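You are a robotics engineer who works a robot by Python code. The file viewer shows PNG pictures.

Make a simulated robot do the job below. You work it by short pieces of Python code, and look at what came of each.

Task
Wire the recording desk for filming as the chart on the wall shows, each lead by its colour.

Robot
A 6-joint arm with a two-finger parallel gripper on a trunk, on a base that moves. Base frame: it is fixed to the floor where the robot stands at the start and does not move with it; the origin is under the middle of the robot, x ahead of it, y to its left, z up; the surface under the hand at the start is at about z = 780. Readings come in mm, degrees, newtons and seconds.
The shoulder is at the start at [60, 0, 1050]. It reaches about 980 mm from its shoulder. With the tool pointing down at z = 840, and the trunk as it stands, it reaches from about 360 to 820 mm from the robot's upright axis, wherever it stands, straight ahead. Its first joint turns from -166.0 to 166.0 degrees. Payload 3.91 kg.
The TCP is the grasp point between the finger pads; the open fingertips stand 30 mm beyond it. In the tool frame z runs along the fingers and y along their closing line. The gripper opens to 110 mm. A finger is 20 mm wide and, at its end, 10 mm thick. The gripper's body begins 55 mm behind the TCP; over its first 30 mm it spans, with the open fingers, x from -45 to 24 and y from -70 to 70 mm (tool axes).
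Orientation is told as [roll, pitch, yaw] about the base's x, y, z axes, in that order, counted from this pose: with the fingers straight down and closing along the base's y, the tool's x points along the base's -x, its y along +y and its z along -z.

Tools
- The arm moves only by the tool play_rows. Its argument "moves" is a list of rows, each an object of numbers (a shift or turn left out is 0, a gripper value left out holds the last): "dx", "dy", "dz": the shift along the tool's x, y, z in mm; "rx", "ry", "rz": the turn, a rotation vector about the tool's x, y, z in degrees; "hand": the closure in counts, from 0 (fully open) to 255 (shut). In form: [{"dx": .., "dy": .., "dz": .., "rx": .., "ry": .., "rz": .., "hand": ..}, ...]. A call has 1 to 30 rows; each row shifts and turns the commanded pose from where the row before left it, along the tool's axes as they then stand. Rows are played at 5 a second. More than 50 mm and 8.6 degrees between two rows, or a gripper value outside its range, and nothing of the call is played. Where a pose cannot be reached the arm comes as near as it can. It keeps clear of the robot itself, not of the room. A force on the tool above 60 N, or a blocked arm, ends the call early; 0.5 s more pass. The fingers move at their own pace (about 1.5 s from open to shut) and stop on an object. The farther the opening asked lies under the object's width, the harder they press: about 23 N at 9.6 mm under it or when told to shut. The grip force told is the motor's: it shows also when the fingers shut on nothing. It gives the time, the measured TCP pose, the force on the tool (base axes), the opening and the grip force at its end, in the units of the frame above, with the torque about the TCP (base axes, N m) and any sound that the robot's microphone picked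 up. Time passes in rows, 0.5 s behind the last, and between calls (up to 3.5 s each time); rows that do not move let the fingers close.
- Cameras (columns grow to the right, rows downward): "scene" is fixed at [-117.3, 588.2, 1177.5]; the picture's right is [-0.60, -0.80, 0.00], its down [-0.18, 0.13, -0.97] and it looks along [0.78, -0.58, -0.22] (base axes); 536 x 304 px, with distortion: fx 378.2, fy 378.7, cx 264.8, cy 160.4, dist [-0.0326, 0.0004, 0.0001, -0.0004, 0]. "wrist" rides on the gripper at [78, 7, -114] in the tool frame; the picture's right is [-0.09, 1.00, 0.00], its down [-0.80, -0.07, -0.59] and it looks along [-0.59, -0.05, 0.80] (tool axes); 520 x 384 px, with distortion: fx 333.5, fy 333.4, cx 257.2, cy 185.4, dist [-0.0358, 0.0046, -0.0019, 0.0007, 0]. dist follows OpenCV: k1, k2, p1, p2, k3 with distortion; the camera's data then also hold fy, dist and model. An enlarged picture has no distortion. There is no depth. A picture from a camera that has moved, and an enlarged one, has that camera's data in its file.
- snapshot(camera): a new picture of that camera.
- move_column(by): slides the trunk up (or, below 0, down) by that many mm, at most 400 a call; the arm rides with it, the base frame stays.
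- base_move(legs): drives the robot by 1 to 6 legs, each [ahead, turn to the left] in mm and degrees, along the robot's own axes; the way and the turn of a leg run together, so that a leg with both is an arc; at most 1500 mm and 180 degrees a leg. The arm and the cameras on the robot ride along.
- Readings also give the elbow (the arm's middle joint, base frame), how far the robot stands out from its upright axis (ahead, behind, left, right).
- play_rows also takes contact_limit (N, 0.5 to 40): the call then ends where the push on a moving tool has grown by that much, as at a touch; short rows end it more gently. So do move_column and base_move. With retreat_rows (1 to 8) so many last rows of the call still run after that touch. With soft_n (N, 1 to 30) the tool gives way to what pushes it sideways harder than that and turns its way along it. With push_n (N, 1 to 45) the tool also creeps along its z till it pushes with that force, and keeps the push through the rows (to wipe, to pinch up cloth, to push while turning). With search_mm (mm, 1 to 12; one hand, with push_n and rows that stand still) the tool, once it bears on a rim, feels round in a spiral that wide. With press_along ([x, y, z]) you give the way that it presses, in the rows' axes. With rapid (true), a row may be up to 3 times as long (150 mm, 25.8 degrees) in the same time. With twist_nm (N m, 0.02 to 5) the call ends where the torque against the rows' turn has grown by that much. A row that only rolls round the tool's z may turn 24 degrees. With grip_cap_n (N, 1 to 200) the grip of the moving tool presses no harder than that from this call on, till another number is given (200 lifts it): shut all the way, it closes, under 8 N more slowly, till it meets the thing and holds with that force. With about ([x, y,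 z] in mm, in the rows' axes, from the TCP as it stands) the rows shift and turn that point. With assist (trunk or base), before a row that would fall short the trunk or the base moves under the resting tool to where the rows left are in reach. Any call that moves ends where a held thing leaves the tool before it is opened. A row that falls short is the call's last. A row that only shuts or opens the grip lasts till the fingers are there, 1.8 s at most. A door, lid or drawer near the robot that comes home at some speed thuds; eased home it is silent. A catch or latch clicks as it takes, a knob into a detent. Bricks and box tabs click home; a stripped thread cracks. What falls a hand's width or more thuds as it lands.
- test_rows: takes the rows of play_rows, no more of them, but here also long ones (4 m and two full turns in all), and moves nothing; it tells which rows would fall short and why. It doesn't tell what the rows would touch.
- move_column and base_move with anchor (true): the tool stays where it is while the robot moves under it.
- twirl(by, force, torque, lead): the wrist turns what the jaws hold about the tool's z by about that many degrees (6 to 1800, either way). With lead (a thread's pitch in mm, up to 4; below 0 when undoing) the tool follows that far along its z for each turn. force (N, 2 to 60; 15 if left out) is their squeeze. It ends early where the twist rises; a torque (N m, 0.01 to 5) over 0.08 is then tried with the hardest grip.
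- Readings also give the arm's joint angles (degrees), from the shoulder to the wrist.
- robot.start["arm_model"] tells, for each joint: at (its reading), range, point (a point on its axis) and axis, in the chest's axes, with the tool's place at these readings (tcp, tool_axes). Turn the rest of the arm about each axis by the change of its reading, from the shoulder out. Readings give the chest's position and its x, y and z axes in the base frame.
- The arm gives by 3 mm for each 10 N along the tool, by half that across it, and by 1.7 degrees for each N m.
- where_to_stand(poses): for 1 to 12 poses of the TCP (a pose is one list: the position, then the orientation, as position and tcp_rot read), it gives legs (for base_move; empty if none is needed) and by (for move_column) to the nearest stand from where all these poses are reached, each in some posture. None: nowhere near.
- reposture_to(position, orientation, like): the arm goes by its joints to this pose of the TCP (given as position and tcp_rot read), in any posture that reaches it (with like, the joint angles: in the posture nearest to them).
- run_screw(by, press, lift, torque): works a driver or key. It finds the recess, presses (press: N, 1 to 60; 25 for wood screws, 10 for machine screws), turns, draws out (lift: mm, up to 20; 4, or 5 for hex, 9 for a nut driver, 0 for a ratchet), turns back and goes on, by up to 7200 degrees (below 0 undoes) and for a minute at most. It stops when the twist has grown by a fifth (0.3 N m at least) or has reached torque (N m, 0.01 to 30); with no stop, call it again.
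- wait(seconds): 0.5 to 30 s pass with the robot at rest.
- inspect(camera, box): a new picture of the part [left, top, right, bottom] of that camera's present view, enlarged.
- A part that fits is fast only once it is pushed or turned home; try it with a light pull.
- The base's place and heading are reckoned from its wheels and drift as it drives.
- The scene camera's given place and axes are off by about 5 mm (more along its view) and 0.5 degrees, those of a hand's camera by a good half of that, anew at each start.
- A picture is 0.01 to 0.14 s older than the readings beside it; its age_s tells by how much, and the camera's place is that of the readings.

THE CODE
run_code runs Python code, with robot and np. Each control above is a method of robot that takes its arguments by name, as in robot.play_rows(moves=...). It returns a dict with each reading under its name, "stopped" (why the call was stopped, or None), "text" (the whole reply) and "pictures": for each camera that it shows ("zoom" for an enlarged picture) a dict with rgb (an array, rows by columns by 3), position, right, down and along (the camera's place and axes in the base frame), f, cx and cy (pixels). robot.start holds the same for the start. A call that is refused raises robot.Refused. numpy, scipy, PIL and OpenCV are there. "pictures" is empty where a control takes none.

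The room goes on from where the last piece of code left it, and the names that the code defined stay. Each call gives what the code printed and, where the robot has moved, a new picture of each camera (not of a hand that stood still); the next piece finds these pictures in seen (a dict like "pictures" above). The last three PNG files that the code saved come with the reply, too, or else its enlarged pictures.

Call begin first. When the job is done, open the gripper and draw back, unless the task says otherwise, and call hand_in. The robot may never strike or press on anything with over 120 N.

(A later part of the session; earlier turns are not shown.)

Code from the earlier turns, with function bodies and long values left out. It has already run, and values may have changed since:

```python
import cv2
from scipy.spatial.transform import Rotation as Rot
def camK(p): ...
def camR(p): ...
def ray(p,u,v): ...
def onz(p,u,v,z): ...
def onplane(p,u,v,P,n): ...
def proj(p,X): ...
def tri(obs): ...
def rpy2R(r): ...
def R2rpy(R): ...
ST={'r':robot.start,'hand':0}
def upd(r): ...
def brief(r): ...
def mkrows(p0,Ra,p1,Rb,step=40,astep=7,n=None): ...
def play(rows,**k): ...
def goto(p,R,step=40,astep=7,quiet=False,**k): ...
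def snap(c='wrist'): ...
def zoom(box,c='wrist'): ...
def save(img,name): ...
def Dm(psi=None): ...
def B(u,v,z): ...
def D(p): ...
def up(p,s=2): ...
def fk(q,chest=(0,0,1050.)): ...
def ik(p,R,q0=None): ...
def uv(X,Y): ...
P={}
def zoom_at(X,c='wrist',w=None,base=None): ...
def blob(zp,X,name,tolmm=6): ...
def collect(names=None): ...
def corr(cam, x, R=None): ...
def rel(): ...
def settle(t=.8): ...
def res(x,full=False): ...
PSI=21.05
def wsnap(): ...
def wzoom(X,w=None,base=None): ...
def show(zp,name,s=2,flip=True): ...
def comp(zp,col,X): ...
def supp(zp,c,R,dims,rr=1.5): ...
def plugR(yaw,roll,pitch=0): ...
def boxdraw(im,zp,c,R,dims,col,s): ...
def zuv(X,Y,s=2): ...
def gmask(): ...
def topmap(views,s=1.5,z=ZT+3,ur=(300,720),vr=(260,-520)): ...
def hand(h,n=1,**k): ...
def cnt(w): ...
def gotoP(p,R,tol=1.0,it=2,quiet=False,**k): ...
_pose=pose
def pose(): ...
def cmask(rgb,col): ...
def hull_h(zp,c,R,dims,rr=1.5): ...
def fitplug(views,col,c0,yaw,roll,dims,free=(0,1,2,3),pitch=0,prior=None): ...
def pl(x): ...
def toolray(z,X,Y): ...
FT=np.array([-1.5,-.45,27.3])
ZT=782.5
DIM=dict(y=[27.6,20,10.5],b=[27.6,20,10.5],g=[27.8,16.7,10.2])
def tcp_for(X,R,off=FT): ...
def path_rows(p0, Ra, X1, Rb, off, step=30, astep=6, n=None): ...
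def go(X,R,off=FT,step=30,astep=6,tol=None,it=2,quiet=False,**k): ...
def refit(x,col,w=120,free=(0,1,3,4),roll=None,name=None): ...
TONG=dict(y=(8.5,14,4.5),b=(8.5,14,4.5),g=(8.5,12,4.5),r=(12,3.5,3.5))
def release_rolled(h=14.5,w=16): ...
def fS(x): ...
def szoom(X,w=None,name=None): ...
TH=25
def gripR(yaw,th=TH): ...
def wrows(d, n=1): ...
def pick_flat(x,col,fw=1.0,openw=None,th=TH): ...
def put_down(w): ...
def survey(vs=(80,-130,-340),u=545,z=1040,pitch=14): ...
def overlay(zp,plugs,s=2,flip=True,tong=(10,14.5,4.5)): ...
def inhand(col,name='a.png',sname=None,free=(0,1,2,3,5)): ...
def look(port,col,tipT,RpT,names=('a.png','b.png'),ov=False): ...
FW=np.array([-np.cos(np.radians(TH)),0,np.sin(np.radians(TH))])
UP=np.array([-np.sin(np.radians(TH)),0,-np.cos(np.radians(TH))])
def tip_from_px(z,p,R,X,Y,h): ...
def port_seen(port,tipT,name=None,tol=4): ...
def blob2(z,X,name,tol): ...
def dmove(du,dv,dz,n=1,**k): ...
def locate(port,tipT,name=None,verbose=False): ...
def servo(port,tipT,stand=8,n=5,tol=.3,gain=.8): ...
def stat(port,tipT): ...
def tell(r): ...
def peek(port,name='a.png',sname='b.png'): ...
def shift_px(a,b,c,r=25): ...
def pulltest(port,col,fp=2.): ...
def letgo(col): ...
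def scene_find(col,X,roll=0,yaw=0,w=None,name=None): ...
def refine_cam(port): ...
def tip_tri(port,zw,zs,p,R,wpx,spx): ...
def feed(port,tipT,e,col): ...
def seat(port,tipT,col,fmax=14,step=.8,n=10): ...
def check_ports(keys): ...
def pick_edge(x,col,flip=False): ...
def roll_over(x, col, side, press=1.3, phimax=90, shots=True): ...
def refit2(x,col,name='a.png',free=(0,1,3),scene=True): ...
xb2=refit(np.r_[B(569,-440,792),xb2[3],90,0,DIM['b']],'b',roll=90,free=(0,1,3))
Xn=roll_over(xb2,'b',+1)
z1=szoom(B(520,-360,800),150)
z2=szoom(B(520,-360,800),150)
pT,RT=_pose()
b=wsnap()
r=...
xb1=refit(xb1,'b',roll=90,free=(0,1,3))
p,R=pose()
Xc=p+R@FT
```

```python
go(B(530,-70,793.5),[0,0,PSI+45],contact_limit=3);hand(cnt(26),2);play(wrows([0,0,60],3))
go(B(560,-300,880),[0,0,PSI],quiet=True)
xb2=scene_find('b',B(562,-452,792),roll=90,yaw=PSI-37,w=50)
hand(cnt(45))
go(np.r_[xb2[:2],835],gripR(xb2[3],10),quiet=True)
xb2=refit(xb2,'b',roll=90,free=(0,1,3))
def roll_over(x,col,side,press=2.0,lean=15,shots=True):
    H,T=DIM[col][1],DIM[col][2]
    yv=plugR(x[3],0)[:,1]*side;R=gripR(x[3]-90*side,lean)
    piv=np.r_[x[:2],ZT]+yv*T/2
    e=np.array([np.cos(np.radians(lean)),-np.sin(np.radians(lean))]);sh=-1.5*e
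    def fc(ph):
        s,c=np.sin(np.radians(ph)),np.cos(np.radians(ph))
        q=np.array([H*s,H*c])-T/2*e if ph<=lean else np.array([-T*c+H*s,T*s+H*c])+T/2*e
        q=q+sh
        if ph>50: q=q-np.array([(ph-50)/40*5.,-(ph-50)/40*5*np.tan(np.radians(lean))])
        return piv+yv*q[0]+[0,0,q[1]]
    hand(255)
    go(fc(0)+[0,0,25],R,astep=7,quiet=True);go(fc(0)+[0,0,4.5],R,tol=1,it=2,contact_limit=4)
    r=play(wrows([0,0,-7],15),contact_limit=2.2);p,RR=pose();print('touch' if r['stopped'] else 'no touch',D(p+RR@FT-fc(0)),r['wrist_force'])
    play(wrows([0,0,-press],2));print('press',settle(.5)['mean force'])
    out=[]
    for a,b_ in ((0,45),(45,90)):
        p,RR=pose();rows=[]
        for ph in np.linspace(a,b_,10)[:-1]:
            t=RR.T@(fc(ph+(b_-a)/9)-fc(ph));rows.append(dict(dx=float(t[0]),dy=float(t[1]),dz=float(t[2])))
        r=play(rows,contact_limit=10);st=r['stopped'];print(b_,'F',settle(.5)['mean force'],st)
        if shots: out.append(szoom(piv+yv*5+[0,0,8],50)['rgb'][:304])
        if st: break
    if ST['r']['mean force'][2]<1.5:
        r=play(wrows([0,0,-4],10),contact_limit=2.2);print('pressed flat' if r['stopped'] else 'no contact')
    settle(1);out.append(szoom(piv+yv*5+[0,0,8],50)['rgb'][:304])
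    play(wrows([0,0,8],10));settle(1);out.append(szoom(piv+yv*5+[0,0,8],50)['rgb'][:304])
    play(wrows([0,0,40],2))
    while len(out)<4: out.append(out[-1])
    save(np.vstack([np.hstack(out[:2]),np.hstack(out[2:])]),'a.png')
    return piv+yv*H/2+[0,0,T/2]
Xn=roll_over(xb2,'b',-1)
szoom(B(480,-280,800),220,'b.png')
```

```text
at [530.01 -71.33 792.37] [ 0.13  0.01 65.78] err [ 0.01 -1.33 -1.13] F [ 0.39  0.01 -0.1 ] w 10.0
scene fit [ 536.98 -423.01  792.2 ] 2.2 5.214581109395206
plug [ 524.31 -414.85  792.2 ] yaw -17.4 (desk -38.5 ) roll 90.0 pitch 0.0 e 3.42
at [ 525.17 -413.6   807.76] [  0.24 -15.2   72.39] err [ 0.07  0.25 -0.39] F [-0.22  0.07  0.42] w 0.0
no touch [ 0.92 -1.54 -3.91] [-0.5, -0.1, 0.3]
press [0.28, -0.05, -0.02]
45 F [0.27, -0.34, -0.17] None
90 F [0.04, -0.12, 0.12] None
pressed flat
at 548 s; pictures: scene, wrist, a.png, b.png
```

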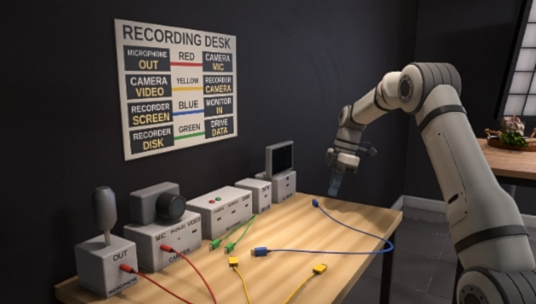

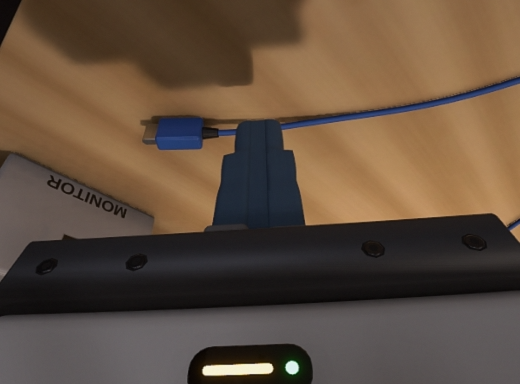

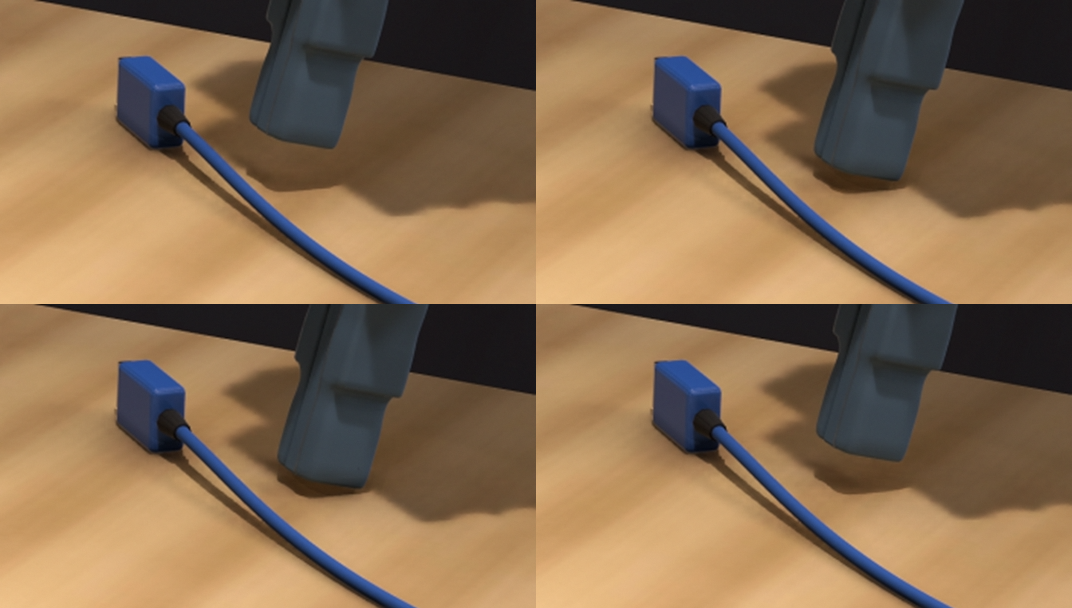

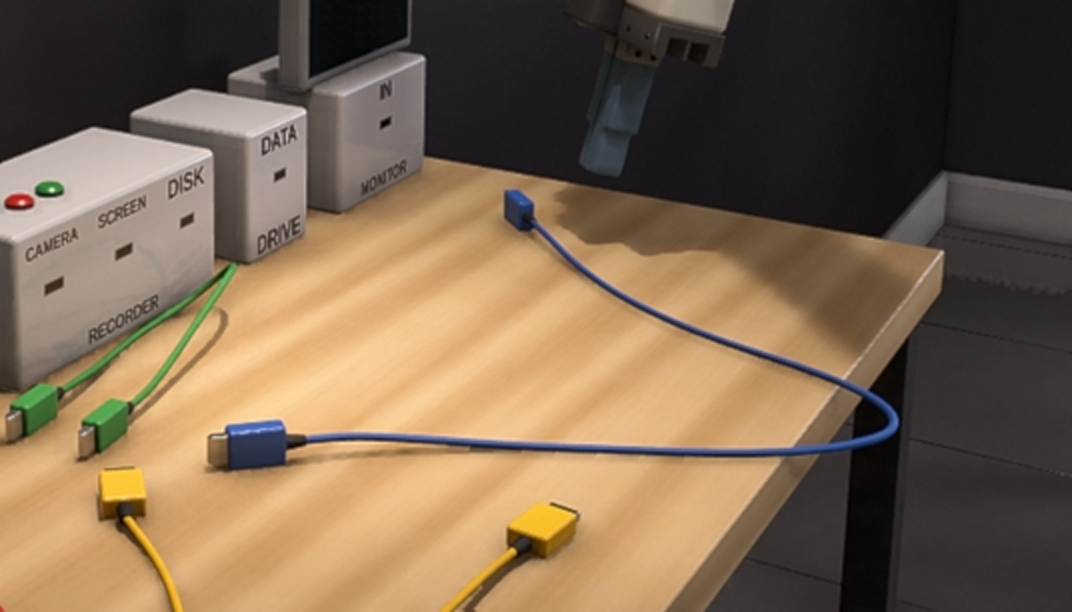

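```python
def comp(zp,col,X):
    m=cmask(zp['rgb'],col);s=zp['f']/np.dot(np.array(X)-zp['position'],zp['along'])
    n,lab,st,ce=cv2.connectedComponentsWithStats(m);u,v=proj(zp,X)[0];cand=[]
    for i in range(1,n):
        if st[i,4]<150: continue
        c=max(cv2.findContours((lab==i).astype(np.uint8),cv2.RETR_EXTERNAL,cv2.CHAIN_APPROX_NONE)[0],key=len)
        f=np.zeros_like(m);cv2.drawContours(f,[c],-1,1,-1);f=np.pad(f,1)
        if cv2.distanceTransform(f,cv2.DIST_L2,3).max()>3.4*s: cand.append((np.hypot(*(ce[i]-[u,v])),i,c[:,0,:].astype(float)))
    if not cand: raise RuntimeError('no plug seen')
    return min(cand,key=lambda t:t[0])[2]
_fitplug=fitplug
def fitplug(*a,strict=True,**k):
    x,e=_fitplug(*a,**k)
    if strict and e>.6: raise RuntimeError('bad plug fit %.2f at %s'%(e,D(x[:3])))
    return x,e
xb2=scene_find('b',B(572,-445,792),roll=90,yaw=PSI-37,w=60)
hand(cnt(45))
go(np.r_[xb2[:2],835],gripR(xb2[3],10),quiet=True)
xb2=refit(xb2,'b',roll=90,free=(0,1,3))
Xn=roll_over(xb2,'b',-1)
szoom(B(480,-280,800),220,'b.png')
```

```text
Traceback (most recent call last):
  File "code65", line 17, in <module>
    xb2=scene_find('b',B(572,-445,792),roll=90,yaw=PSI-37,w=60)
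  File "code49", line 5, in scene_find
    x,e=fitplug([z],col,c0,yaw,roll,d,free=(0,1,3));print('scene fit',D(x[:3]),round(x[3]-PSI,1),e)
        ~~~~~~~^^^^^^^^^^^^^^^^^^^^^^^^^^^^^^^^^^^^
  File "code65", line 15, in fitplug
    if strict and e>.6: raise RuntimeError('bad plug fit %.2f at %s'%(e,D(x[:3])))
                        ^^^^^^^^^^^^^^^^^^^^^^^^^^^^^^^^^^^^^^^^^^^^^^^^^^^^^^^^^^
RuntimeError: bad plug fit 8.02 at [ 528.22 -409.14  792.2 ]
at 548 s; pictures: 1499_zoom.png
```

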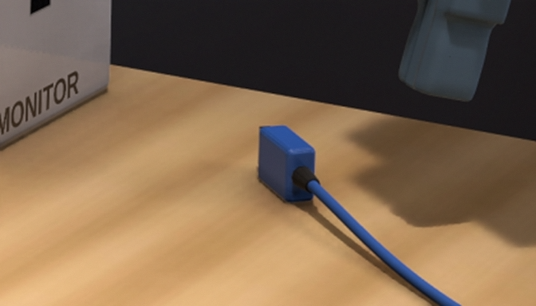

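```python
def comp(zp,col,X):
    m=cmask(zp['rgb'],col);s=zp['f']/np.dot(np.array(X)-zp['position'],zp['along'])
    f=np.zeros_like(m);cv2.drawContours(f,cv2.findContours(m,cv2.RETR_EXTERNAL,cv2.CHAIN_APPROX_NONE)[0],-1,1,-1)
    core=(cv2.distanceTransform(np.pad(f,1),cv2.DIST_L2,5)[1:-1,1:-1]>2.9*s).astype(np.uint8)
    n,lab,st,ce=cv2.connectedComponentsWithStats(core);u,v=proj(zp,X)[0]
    ok=[i for i in range(1,n) if st[i,4]>8*s*s]
    if not ok: raise RuntimeError('no plug seen')
    i=min(ok,key=lambda i:np.hypot(*(ce[i]-[u,v])))
    near=cv2.distanceTransform((lab!=i).astype(np.uint8),cv2.DIST_L2,5)<4.6*s
    g=(f&near).astype(np.uint8)
    return max(cv2.findContours(g,cv2.RETR_EXTERNAL,cv2.CHAIN_APPROX_NONE)[0],key=len)[:,0,:].astype(float)
xb2=scene_find('b',B(572,-445,792),roll=90,yaw=PSI-37,w=60)
hand(cnt(45))
go(np.r_[xb2[:2],835],gripR(xb2[3],10),quiet=True)
xb2=refit(xb2,'b',roll=90,free=(0,1,3))
Xn=roll_over(xb2,'b',-1)
szoom(B(480,-280,800),220,'b.png')
```

```text
Traceback (most recent call last):
  File "code66", line 13, in <module>
    xb2=scene_find('b',B(572,-445,792),roll=90,yaw=PSI-37,w=60)
  File "code49", line 5, in scene_find
    x,e=fitplug([z],col,c0,yaw,roll,d,free=(0,1,3));print('scene fit',D(x[:3]),round(x[3]-PSI,1),e)
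        ~~~~~~~^^^^^^^^^^^^^^^^^^^^^^^^^^^^^^^^^^^^
  File "code65", line 15, in fitplug
    if strict and e>.6: raise RuntimeError('bad plug fit %.2f at %s'%(e,D(x[:3])))
                        ^^^^^^^^^^^^^^^^^^^^^^^^^^^^^^^^^^^^^^^^^^^^^^^^^^^^^^^^^^
RuntimeError: bad plug fit 1.23 at [ 580.67 -478.49  792.2 ]
at 548 s; pictures: 1501_zoom.png
```

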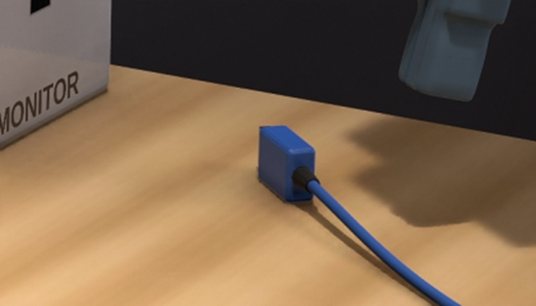

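```python
hand(cnt(45))
go(B(562,-447,835),gripR(PSI-35,10),quiet=True)
b=wsnap();z=wzoom(B(565,-449,792),160,b)
m=cmask(z['rgb'],'b');im=z['rgb'].copy();cv2.drawContours(im,[comp(z,'b',B(565,-449,792)).astype(np.int32)[:,None]],-1,(255,255,0),1);save(im[::-1,::-1],'b.png')
xb2=refit(np.r_[B(565,-449,792),PSI-35,90,0,DIM['b']],'b',roll=90,free=(0,1,3),name='a.png')
```

```text
plug [ 567.19 -444.63  792.2 ] yaw -21.7 (desk -42.8 ) roll 90.0 pitch 0.0 e 0.07
at 553 s; pictures: scene, wrist, b.png, a.png
```

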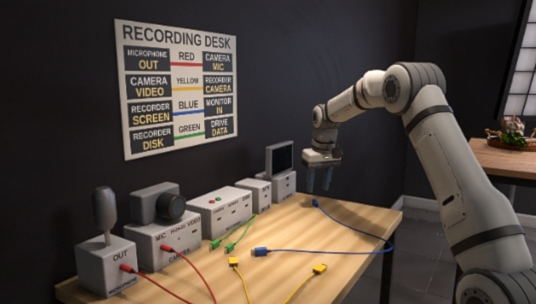

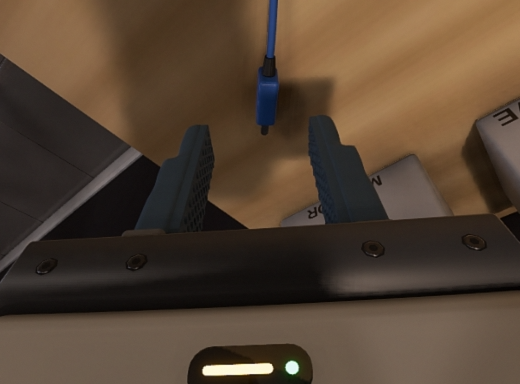

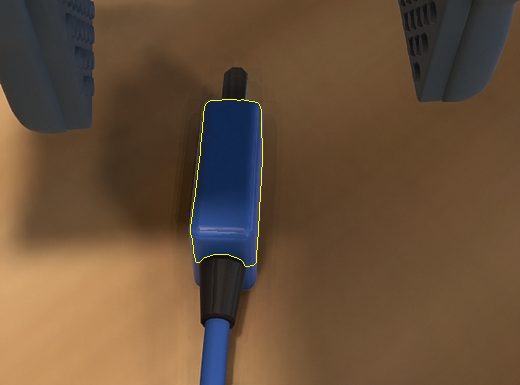

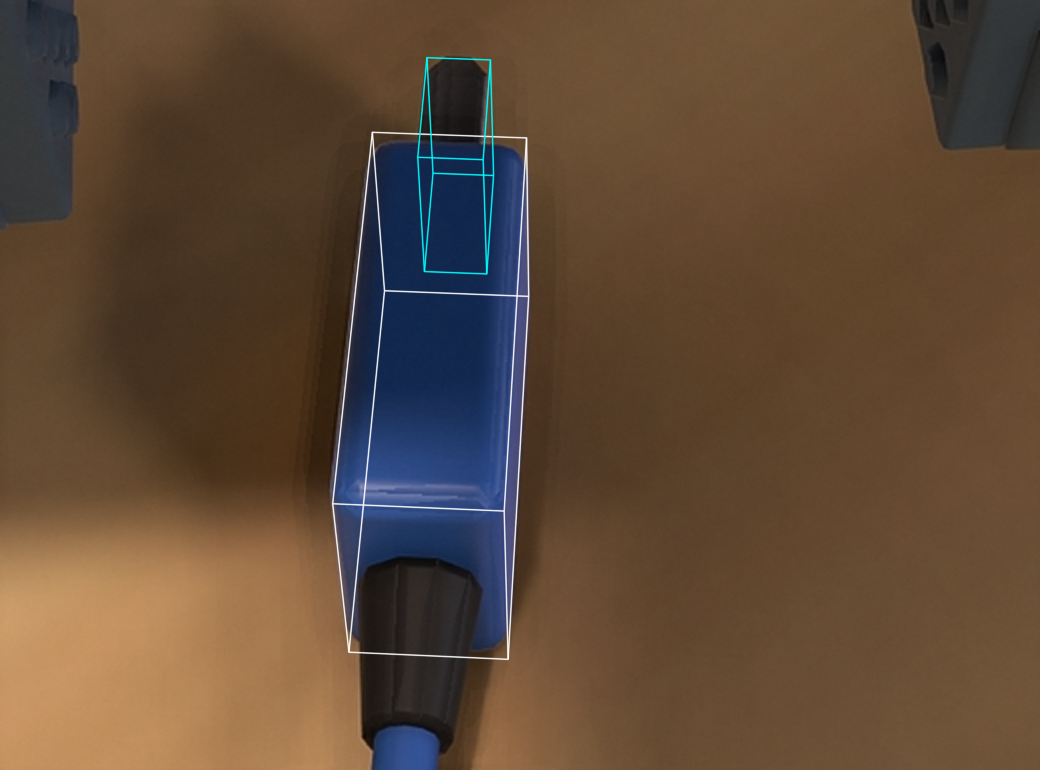

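```python
Xn=roll_over(xb2,'b',-1)
szoom(B(480,-280,800),220,'b.png')
```

```text
at [ 566.92 -441.97  808.85] [ -0.1  -14.97  68.07] err [-1.13  1.73  0.7 ] F [-0.41 -0.09 -0.18] w 0.1
touch [-0.67 -0.37  0.64] [0.0, 0.0, 0.6]
press [-1.95, -0.84, 4.66]
45 F [-0.9, -1.46, 4.3] None
90 F [-0.09, 0.08, 0.22] None
no contact
at 578 s; pictures: scene, wrist, a.png, b.png
```

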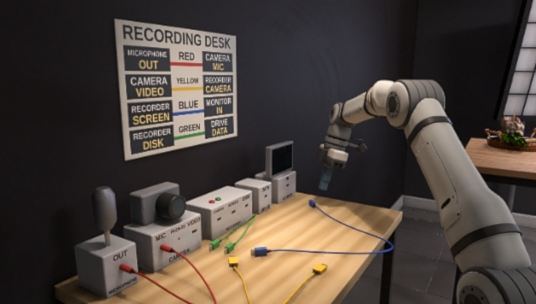

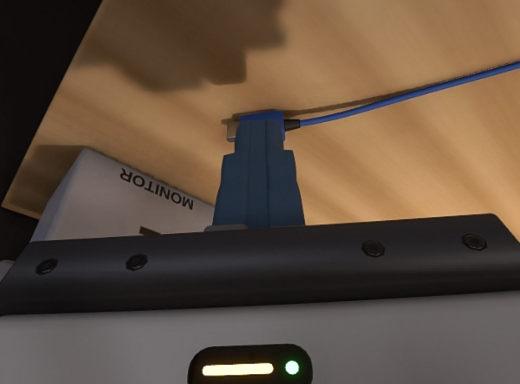

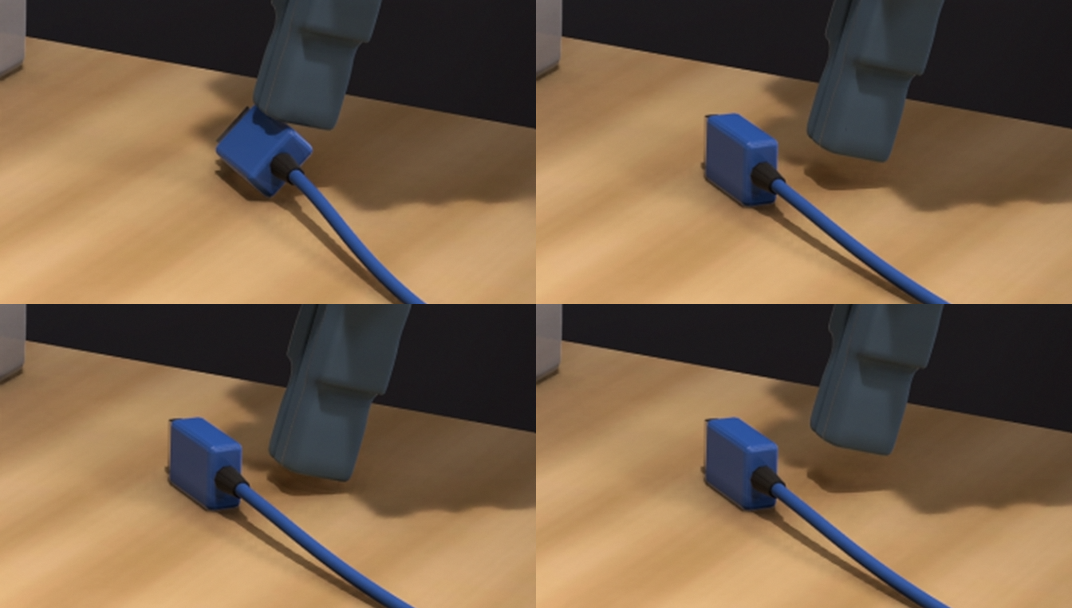

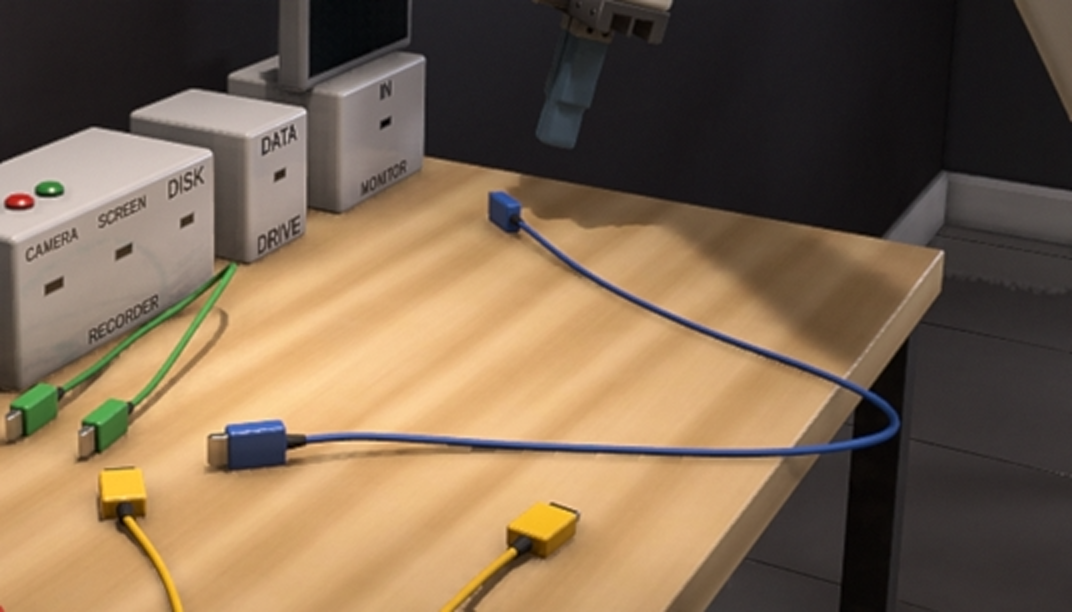

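```python
def roll_over(x,col,side,press=1.5,lean=15):
    H,T=DIM[col][1],DIM[col][2]
    yv=plugR(x[3],0)[:,1]*side;R=gripR(x[3]-90*side,lean)
    piv=np.r_[x[:2],ZT]+yv*T/2
    e=np.array([np.cos(np.radians(lean)),-np.sin(np.radians(lean))])
    def fc(ph):
        s,c=np.sin(np.radians(ph)),np.cos(np.radians(ph))
        q=np.array([H*s,H*c])-T/2*e if ph<=lean else np.array([-T*c+H*s,T*s+H*c])+T/2*e
        q=q-2.5*e-e*np.clip((ph-45)/45,0,1)*5+[0,np.clip((ph-30)/20,0,1)*press*.9]
        return piv+yv*q[0]+[0,0,q[1]]
    hand(255)
    go(fc(0)+[0,0,25],R,astep=7,quiet=True);go(fc(0)+[0,0,4.5],R,tol=1,it=2,contact_limit=4)
    r=play(wrows([0,0,-7],15),contact_limit=2.2);p,RR=pose();print('touch' if r['stopped'] else 'no touch',D(p+RR@FT-fc(0)),r['wrist_force'])
    if not r['stopped']: play(wrows([0,0,30],2));raise RuntimeError('no touch')
    play(wrows([0,0,-press],2));print('press',settle(.5)['mean force'])
    out=[];shot=lambda:out.append(szoom(piv+yv*5+[0,0,8],40)['rgb'][:304])
    for a,b_ in ((0,40),(40,65),(65,90)):
        p,RR=pose();rows=[]
        for ph in np.linspace(a,b_,10)[:-1]:
            t=RR.T@(fc(ph+(b_-a)/9)-fc(ph));rows.append(dict(dx=float(t[0]),dy=float(t[1]),dz=float(t[2])))
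        r=play(rows,contact_limit=8);st=r['stopped'];print(b_,'F',settle(.5)['mean force'],st);shot()
        if st: break
    if ST['r']['mean force'][2]<1.5:
        r=play(wrows([0,0,-5],12),contact_limit=2.2);print('pressed flat' if r['stopped'] else 'no contact')
    settle(1);shot()
    play(wrows([0,0,3],5));settle(1);shot()
    play(wrows([0,0,8],8));settle(1);shot()
    play(wrows([0,0,40],2))
    while len(out)<6: out.append(out[-1])
    save(np.vstack([np.hstack(out[i:i+2]) for i in (0,2,4)]),'a.png')
    return piv+yv*H/2+[0,0,T/2]
hand(cnt(45))
go(B(567,-436,835),gripR(PSI-40,10),quiet=True)
xb2=refit(np.r_[B(572,-438,792),PSI-43,90,0,DIM['b']],'b',roll=90,free=(0,1,3))
Xn=roll_over(xb2,'b',-1)
```

```text
plug [ 572.27 -435.92  792.2 ] yaw -18.3 (desk -39.4 ) roll 90.0 pitch 0.0 e 0.08
at [ 574.42 -433.6   808.46] [  0.2  -15.18  71.5 ] err [0.74 0.6  0.06] F [-0.08 -0.01  0.31] w 0.1
touch [-0.02 -0.83  0.64] [0.5, 0.2, 1.4]
press [0.79, -0.32, 2.6]
40 F [-0.35, -0.54, 1.86] None
65 F [-0.49, -0.69, 1.04] None
90 F [0.12, -0.32, -0.01] None
no contact
at 611 s; pictures: scene, wrist, a.png
```

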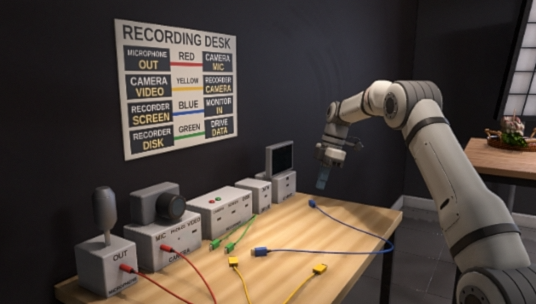

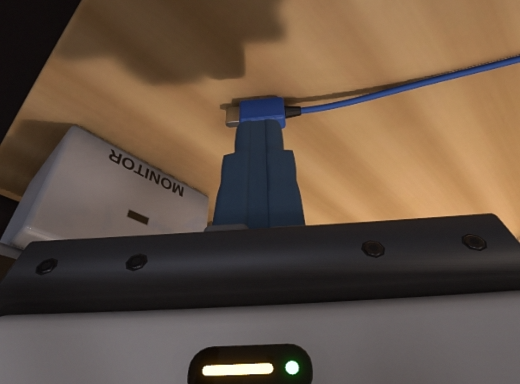

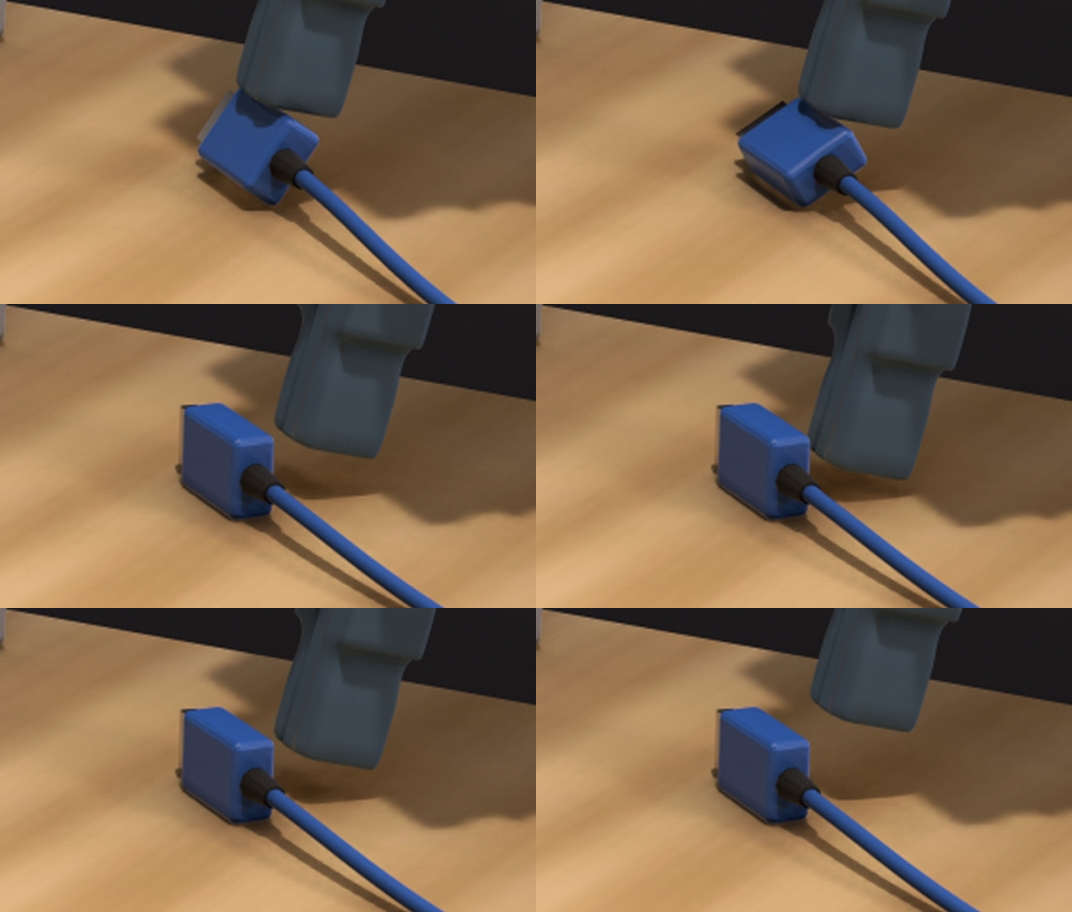

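```python
def rollR(yaw,lam,th=TH,pit=0):
    return Rot.from_euler('ZYX',[yaw,pit,lam],degrees=True).as_matrix()@rpy2R([0,-th,0])
q=ik(tcp_for(B(600,-440,870),gripR(PSI)),gripR(PSI),[20,30,0,90,20,40,-40])[0]
for lam in range(0,-91,-15):
    R=rollR(PSI,lam);q,e=ik(tcp_for(B(620,-450,860),R),R,q);print(lam,q,round(e,2))
for v in (-455,-320,-220,-160):
    R=rollR(PSI,-82);q,e=ik(tcp_for(B(658,v,832),R),R,q);print(v,q,round(e,2))
hand(cnt(10))
go(B(560,-330,900),gripR(PSI+35,0),quiet=True);settle(.5)
p,R=pose();zs=szoom(p+[0,0,70],100)
im=cv2.resize(zs['rgb'],None,fx=2,fy=2,interpolation=cv2.INTER_CUBIC)
boxdraw(im,zs,p+R@[-1.5,0,-57.5-2.7-8],R,[48,110,16],(0,255,255),2);save(im,'a.png');show(zs,'b.png',flip=False)
```

```text
0 [ 21.66  36.51   0.    71.58  20.53  54.79 -52.1 ] 0.0
-15 [ 17.82  31.4    0.    81.46   7.57  38.84 -46.91] 0.0
-30 [ 13.83  28.22   0.    90.19 -17.92  25.   -27.9 ] 0.0
-45 [ 10.07  27.25   0.    97.52 -68.32  20.81  16.85] 0.0
-60 [   6.97   28.6     0.    103.17 -107.51   31.22   50.77] 0.0
-75 [   4.92   32.16    0.    106.8  -125.02   47.3    62.88] 0.0
-90 [   4.21   37.52    0.    108.18 -134.82   64.32   66.44] 0.0
-455 [   3.18   40.98    0.    100.53 -128.42   55.39   63.96] 0.0
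-320 [ -10.78   37.12    0.    108.76 -116.68   64.68   63.05] 0.0
-220 [ -22.08   36.37    0.    110.35 -106.65   70.82   61.4 ] 0.0
-160 [ -28.88   36.8     0.    109.44 -100.55   74.35   59.98] 0.0
at 615 s; pictures: scene, wrist, a.png, b.png
```

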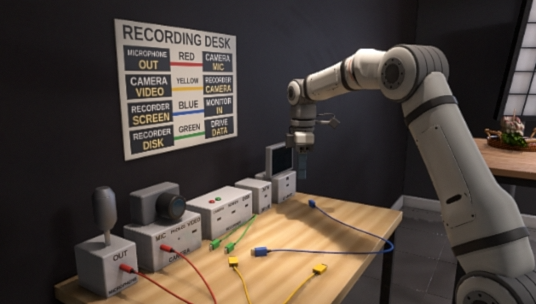

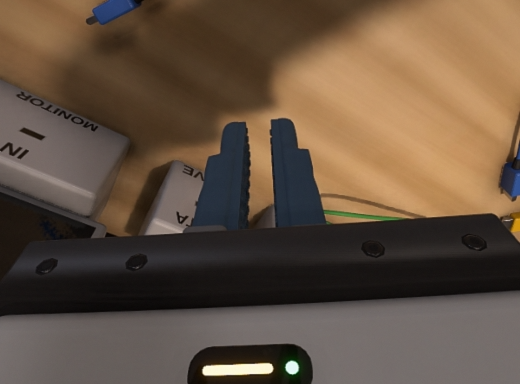

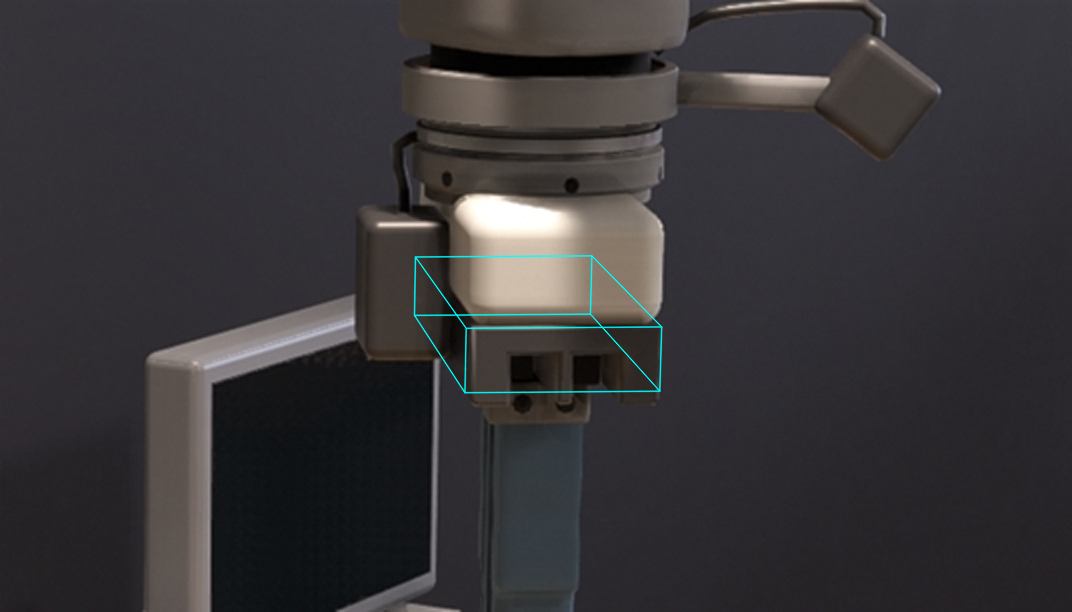

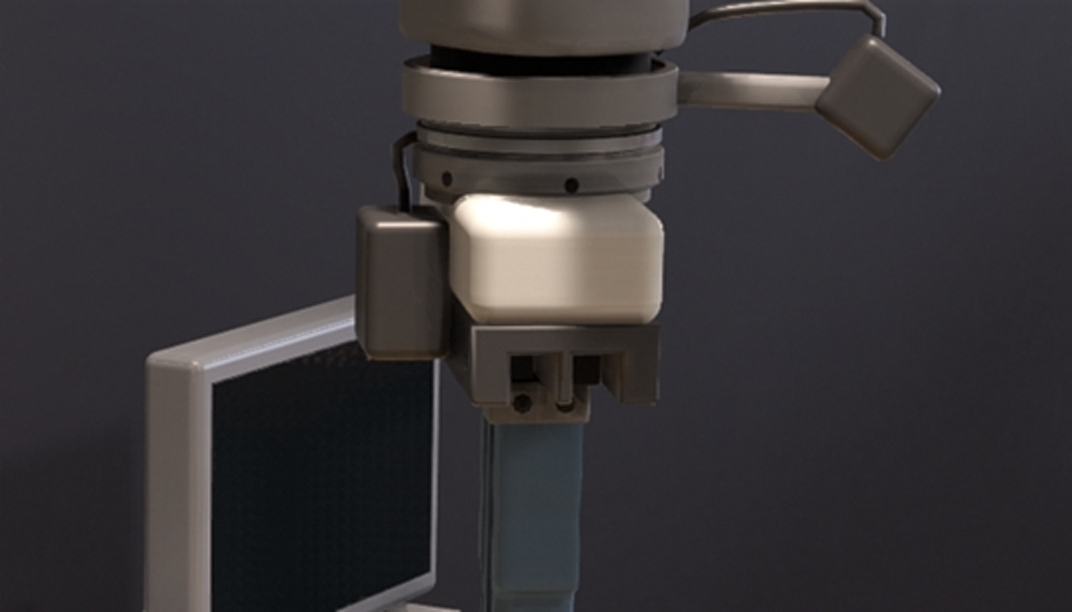

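```python
def pick_edge_t(x,col,th=TH,d=1.0,fw=0.):
    R=gripR(x[3],th);a=plugR(x[3],0)[:,0];X=np.r_[x[:2],ZT+DIM[col][1]/2+d]+fw*a
    hand(cnt(26));go(X+[0,0,20],R,tol=1.5,it=1,quiet=True);go(X,R,tol=.9,it=3,contact_limit=4)
    r=hand(255,3);brief(r)
go(B(570,-436,870),gripR(PSI-40),quiet=True);hand(cnt(45))
go(B(570,-434,828),gripR(PSI-40),quiet=True)
xb2=refit(np.r_[B(572,-436,792),PSI-40,90,0,DIM['b']],'b',roll=90,free=(0,1,3))
pick_edge_t(xb2,'b')
b=wsnap();p,R=_pose();zin=wzoom(p+R@FT+R@[-5,0,0],110,b)
xin,e=fitplug([zin],'b',xb2[:3],xb2[3],90,DIM['b'],free=(0,1,3),strict=False);print(D(xin[:3]),xin[3],e)
save(overlay(zin,[pl(xin)],tong=TONG['b']),'a.png')
cT=R.T@(xin[:3]-p);print('centre in tool',cT,'fw',(cT-FT)@FW,'up',(cT-FT)@UP)
```

```text
plug [ 573.5  -434.17  792.2 ] yaw -18.4 (desk -39.5 ) roll 90.0 pitch 0.0 e 0.15
at [ 573.81 -433.94  792.6 ] [ -0.27 -24.94 -18.47] err [ 0.31  0.23 -0.6 ] F [ 0.17 -0.13 -0.04] w 25.9
t 627.1 pos [679.2, -194.8, 816.8] rot [-0.2, -24.9, -18.5] F [-0.1, 0.1, 0.3] T [-0.03, 0.01, 0.03] w 9.9 gf 23.5 stop None
Traceback (most recent call last):
  File "code71", line 11, in <module>
    xin,e=fitplug([zin],'b',xb2[:3],xb2[3],90,DIM['b'],free=(0,1,3),strict=False);print(D(xin[:3]),xin[3],e)
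          ~~~~~~~^^^^^^^^^^^^^^^^^^^^^^^^^^^^^^^^^^^^^^^^^^^^^^^^^^^^^^^^^^^^^^^^
  File "code65", line 14, in fitplug
    x,e=_fitplug(*a,**k)
        ~~~~~~~~^^^^^^^^
  File "code23", line 20, in fitplug
    cs=[comp(z,col,np.array(c0)) for z in views];cs=[c[::max(1,len(c)//200)] for c in cs]
        ~~~~^^^^^^^^^^^^^^^^^^^^
  File "code66", line 8, in comp
    if not ok: raise RuntimeError('no plug seen')
               ^^^^^^^^^^^^^^^^^^^^^^^^^^^^^^^^^^
RuntimeError: no plug seen
at 627 s; pictures: scene, wrist, 1635_zoom.png, 1652_zoom.png
```

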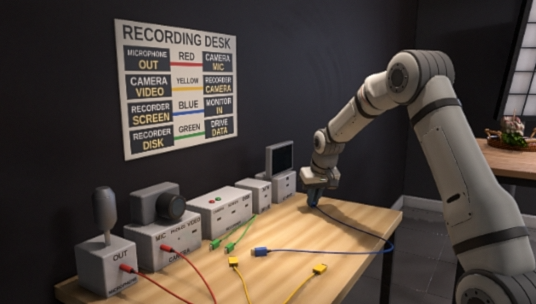

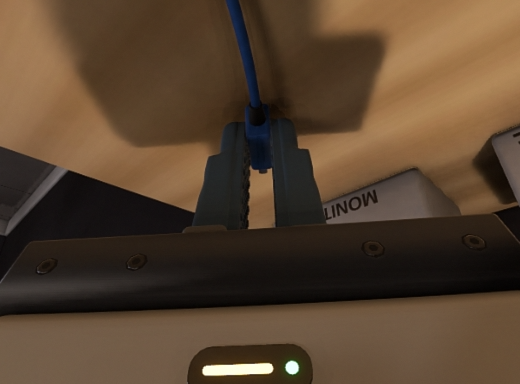

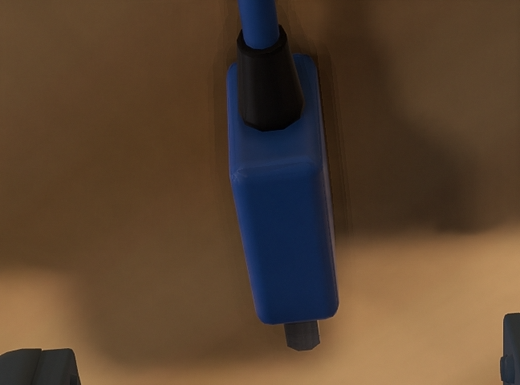

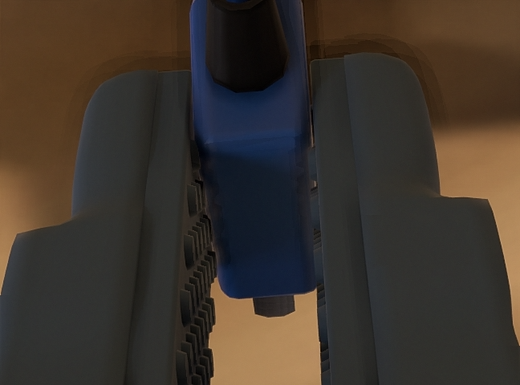

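```python
def tip_edge(z,p,R,u,v,axis_up,half):
    o,r=ray(z,u,v);o=R.T@(o-p);r=R.T@r
    t=((FT+(axis_up+half)*UP-o)@UP)/(r@UP);T=o+t*r-half*UP
    print('tip',T,'fw',round((T-FT)@FW,2),'up',round((T-FT)@UP,2));return T
tipT=tip_edge(zin,p,R,273,316,-.4,5.8)
p,R=pose();go(p+R@FT+[0,0,30],R,quiet=True)
go(B(620,-455,835),gripR(PSI),step=15,astep=4)
zw,zs,p,R=look('IN','b',tipT,None)
```

```text
tip [-22.44  -0.82  37.51] fw 23.29 up -0.4
at [ 618.92 -454.23  835.85] [  0.3  -25.07  20.9 ] err [-1.08  0.77  0.85] F [ 0.53  0.14 -0.35] w 9.9
tip-port [-30.39   0.91   3.62]
at 631 s; pictures: scene, wrist, a.png, b.png
```

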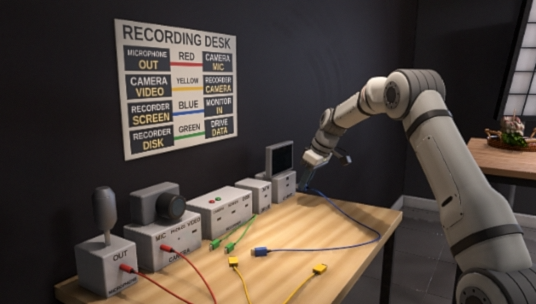

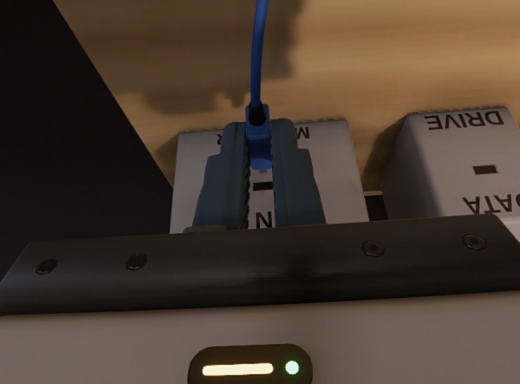

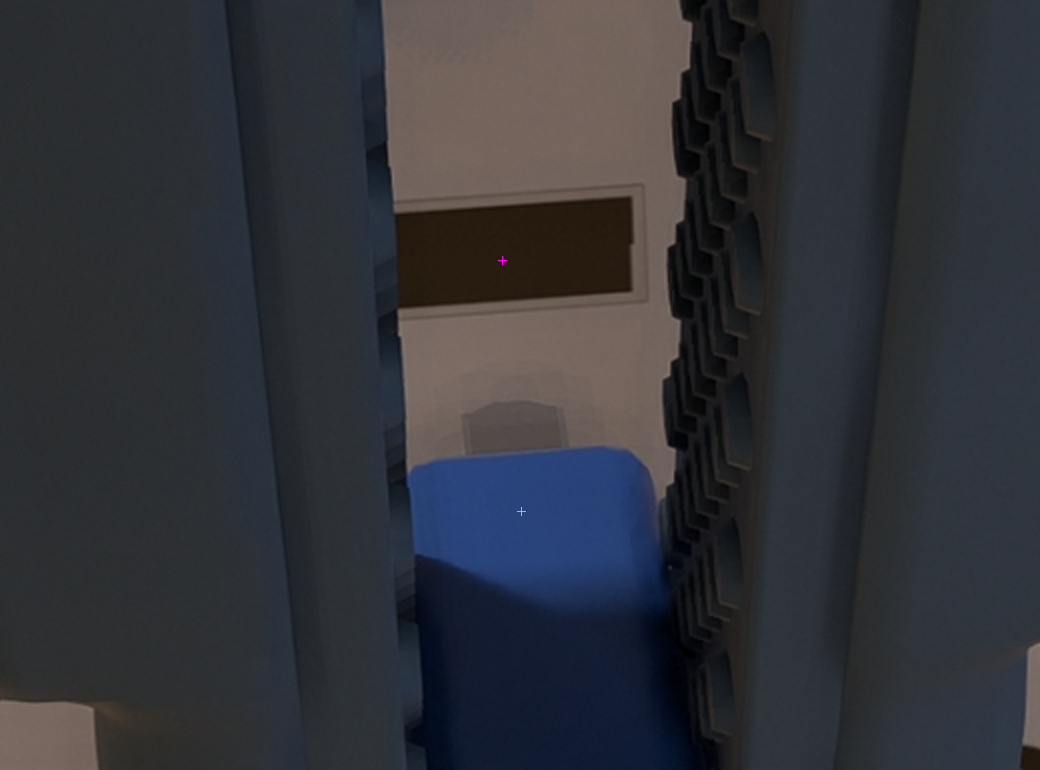

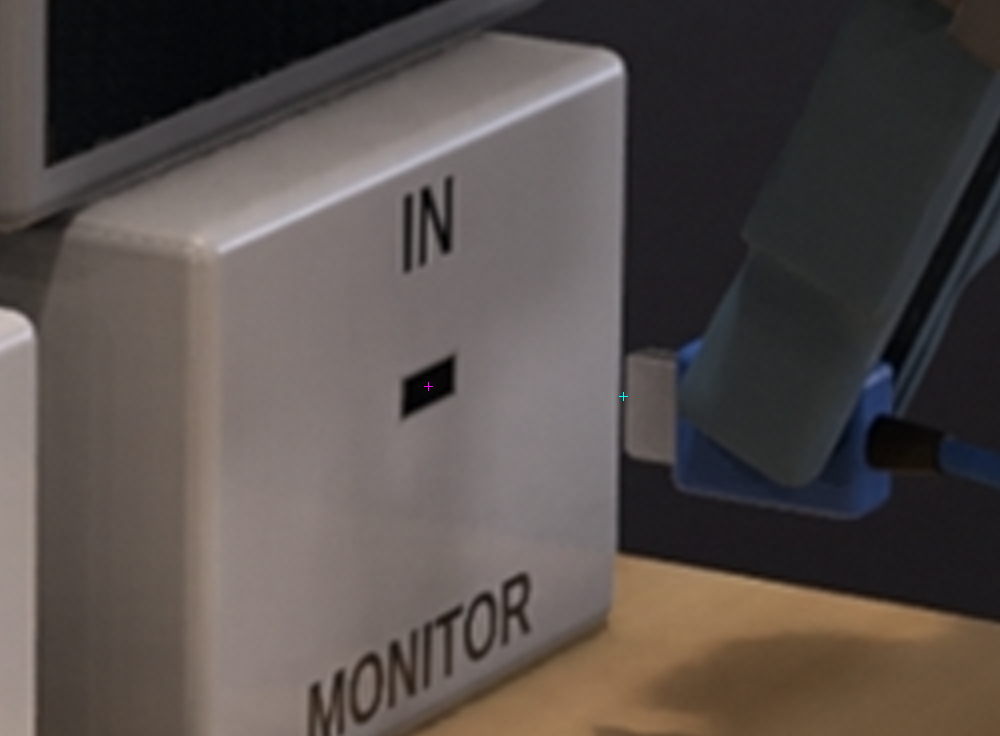

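```python
tipT=tipT+np.array([.57,0,-.82])*.7
go(B(612,-455,875),gripR(PSI),quiet=True)
LAM=-82;RI=rollR(PSI,LAM,pit=2)
go(B(612,-455,875),RI,astep=4,contact_limit=6);print(ST['r']['joint angles'])
go(B(625,-455,845),RI,step=8,contact_limit=4)
def lowest():
    p,R=pose();return [round(float((p+R@np.array(c))[2]-ZT),1) for c in ([22.5,55,-57.5],[-25,55,-57.5],[22.5,55,-75])]
print(lowest())
szoom(B(600,-340,830),130,'b.png')
```

```text
at [ 611.8  -454.97  873.18] [-81.9   -1.77  45.69] err [-0.2   0.03 -1.82] F [ 0.03 -0.27 -0.02] w 9.9
[5.2, 32.2, 0.0, 108.4, -129.2, 53.3, 62.1]
at [ 625.63 -454.35  843.12] [-81.87  -1.74  45.74] err [ 0.63  0.65 -1.88] F [-0.18 -0.02  0.05] w 9.9
[17.0, 18.5, 19.5]
at 640 s; pictures: scene, wrist, b.png
```

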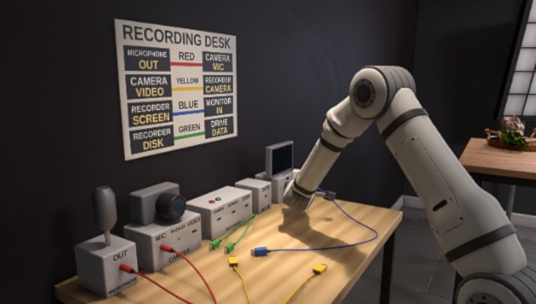

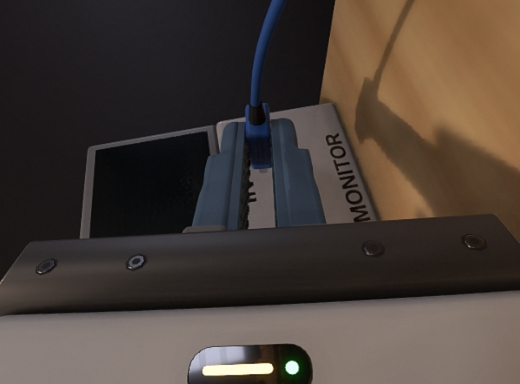

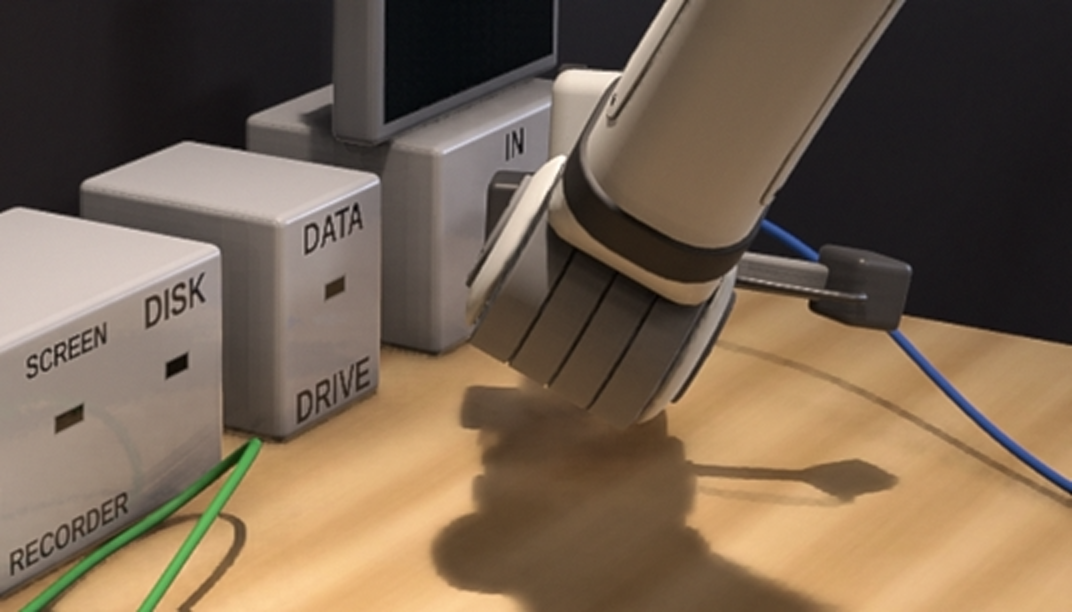

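```python
LAM=-84;RI=rollR(PSI,LAM,pit=2)
go(P['IN']-B(29,0,0),RI,off=tipT,step=4,contact_limit=3);print(lowest())
def slot(port,tipT,name='a.png',W=None):
    b=wsnap();p,R=_pose();tip=p+R@tipT;z=wzoom((P[port]+tip)/2,87,b)
    g=cv2.GaussianBlur(z['rgb'].astype(np.float32),(0,0),.8)
    vs=np.arange(-14,14,.05);zs_=np.arange(-4.2,4.2,.05);Vv,Zz=np.meshgrid(vs,zs_)
    X=P[port]+np.stack([0*Vv,Vv,Zz],-1).reshape(-1,3)@Dm().T;q=proj(z,X).reshape(Vv.shape+(2,)).astype(np.float32)
    im=cv2.remap(g,q[...,0],q[...,1],cv2.INTER_LINEAR)
    r_,g_,b_=im[...,0],im[...,1],im[...,2]
    m=((im.max(2)<72)&(b_<.8*np.maximum(r_,g_))).astype(np.uint8);m=cv2.morphologyEx(m,cv2.MORPH_OPEN,np.ones((7,7),np.uint8))
    n,lab,st,ce=cv2.connectedComponentsWithStats(m);i=1+np.argmax(st[1:,4]);mm=lab==i
    cols=np.where(mm.sum(0)>80)[0];rows=np.where(mm[:,cols].mean(1)>.6)[0]
    v0,v1,z0,z1=vs[cols[0]],vs[cols[-1]],zs_[rows[0]],zs_[rows[-1]]
    vc=(v0+v1)/2 if W is None else v1-W/2
    Q=P[port]+B(0,vc,(z0+z1)/2);e=D(Q-tip)
    o=cv2.resize(z['rgb'],None,fx=2,fy=2,interpolation=cv2.INTER_CUBIC)
    for X,c in ((tip,(0,255,255)),(tip+R@UP*5.8,(0,255,255)),(Q,(255,0,255)),(P[port]+B(0,v1,z0),(255,0,255)),(P[port]+B(0,v1,z1),(255,0,255))):
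        q=(proj(z,X)[0]+.5)*2-.5;cv2.drawMarker(o,(int(round(q[0])),int(round(q[1]))),c,cv2.MARKER_CROSS,9,1)
    save(np.rot90(o,-1),name)
    print('slot v',round(v0,2),round(v1,2),'z',round(z0,2),round(z1,2),'port-tip',e);return e
e=slot('IN',tipT)
```

```text
at [ 641.22 -455.66  833.84] [-83.78  -0.66  46.02] err [-2.48 -0.62  1.79] F [ 0.22 -0.04 -0.23] w 9.9
[5.6, 6.1, 7.5]
slot v -6.0 -5.25 z -2.6 1.7 port-tip [31.77 -5.69 -2.26]
at 642 s; pictures: scene, wrist, a.png
```

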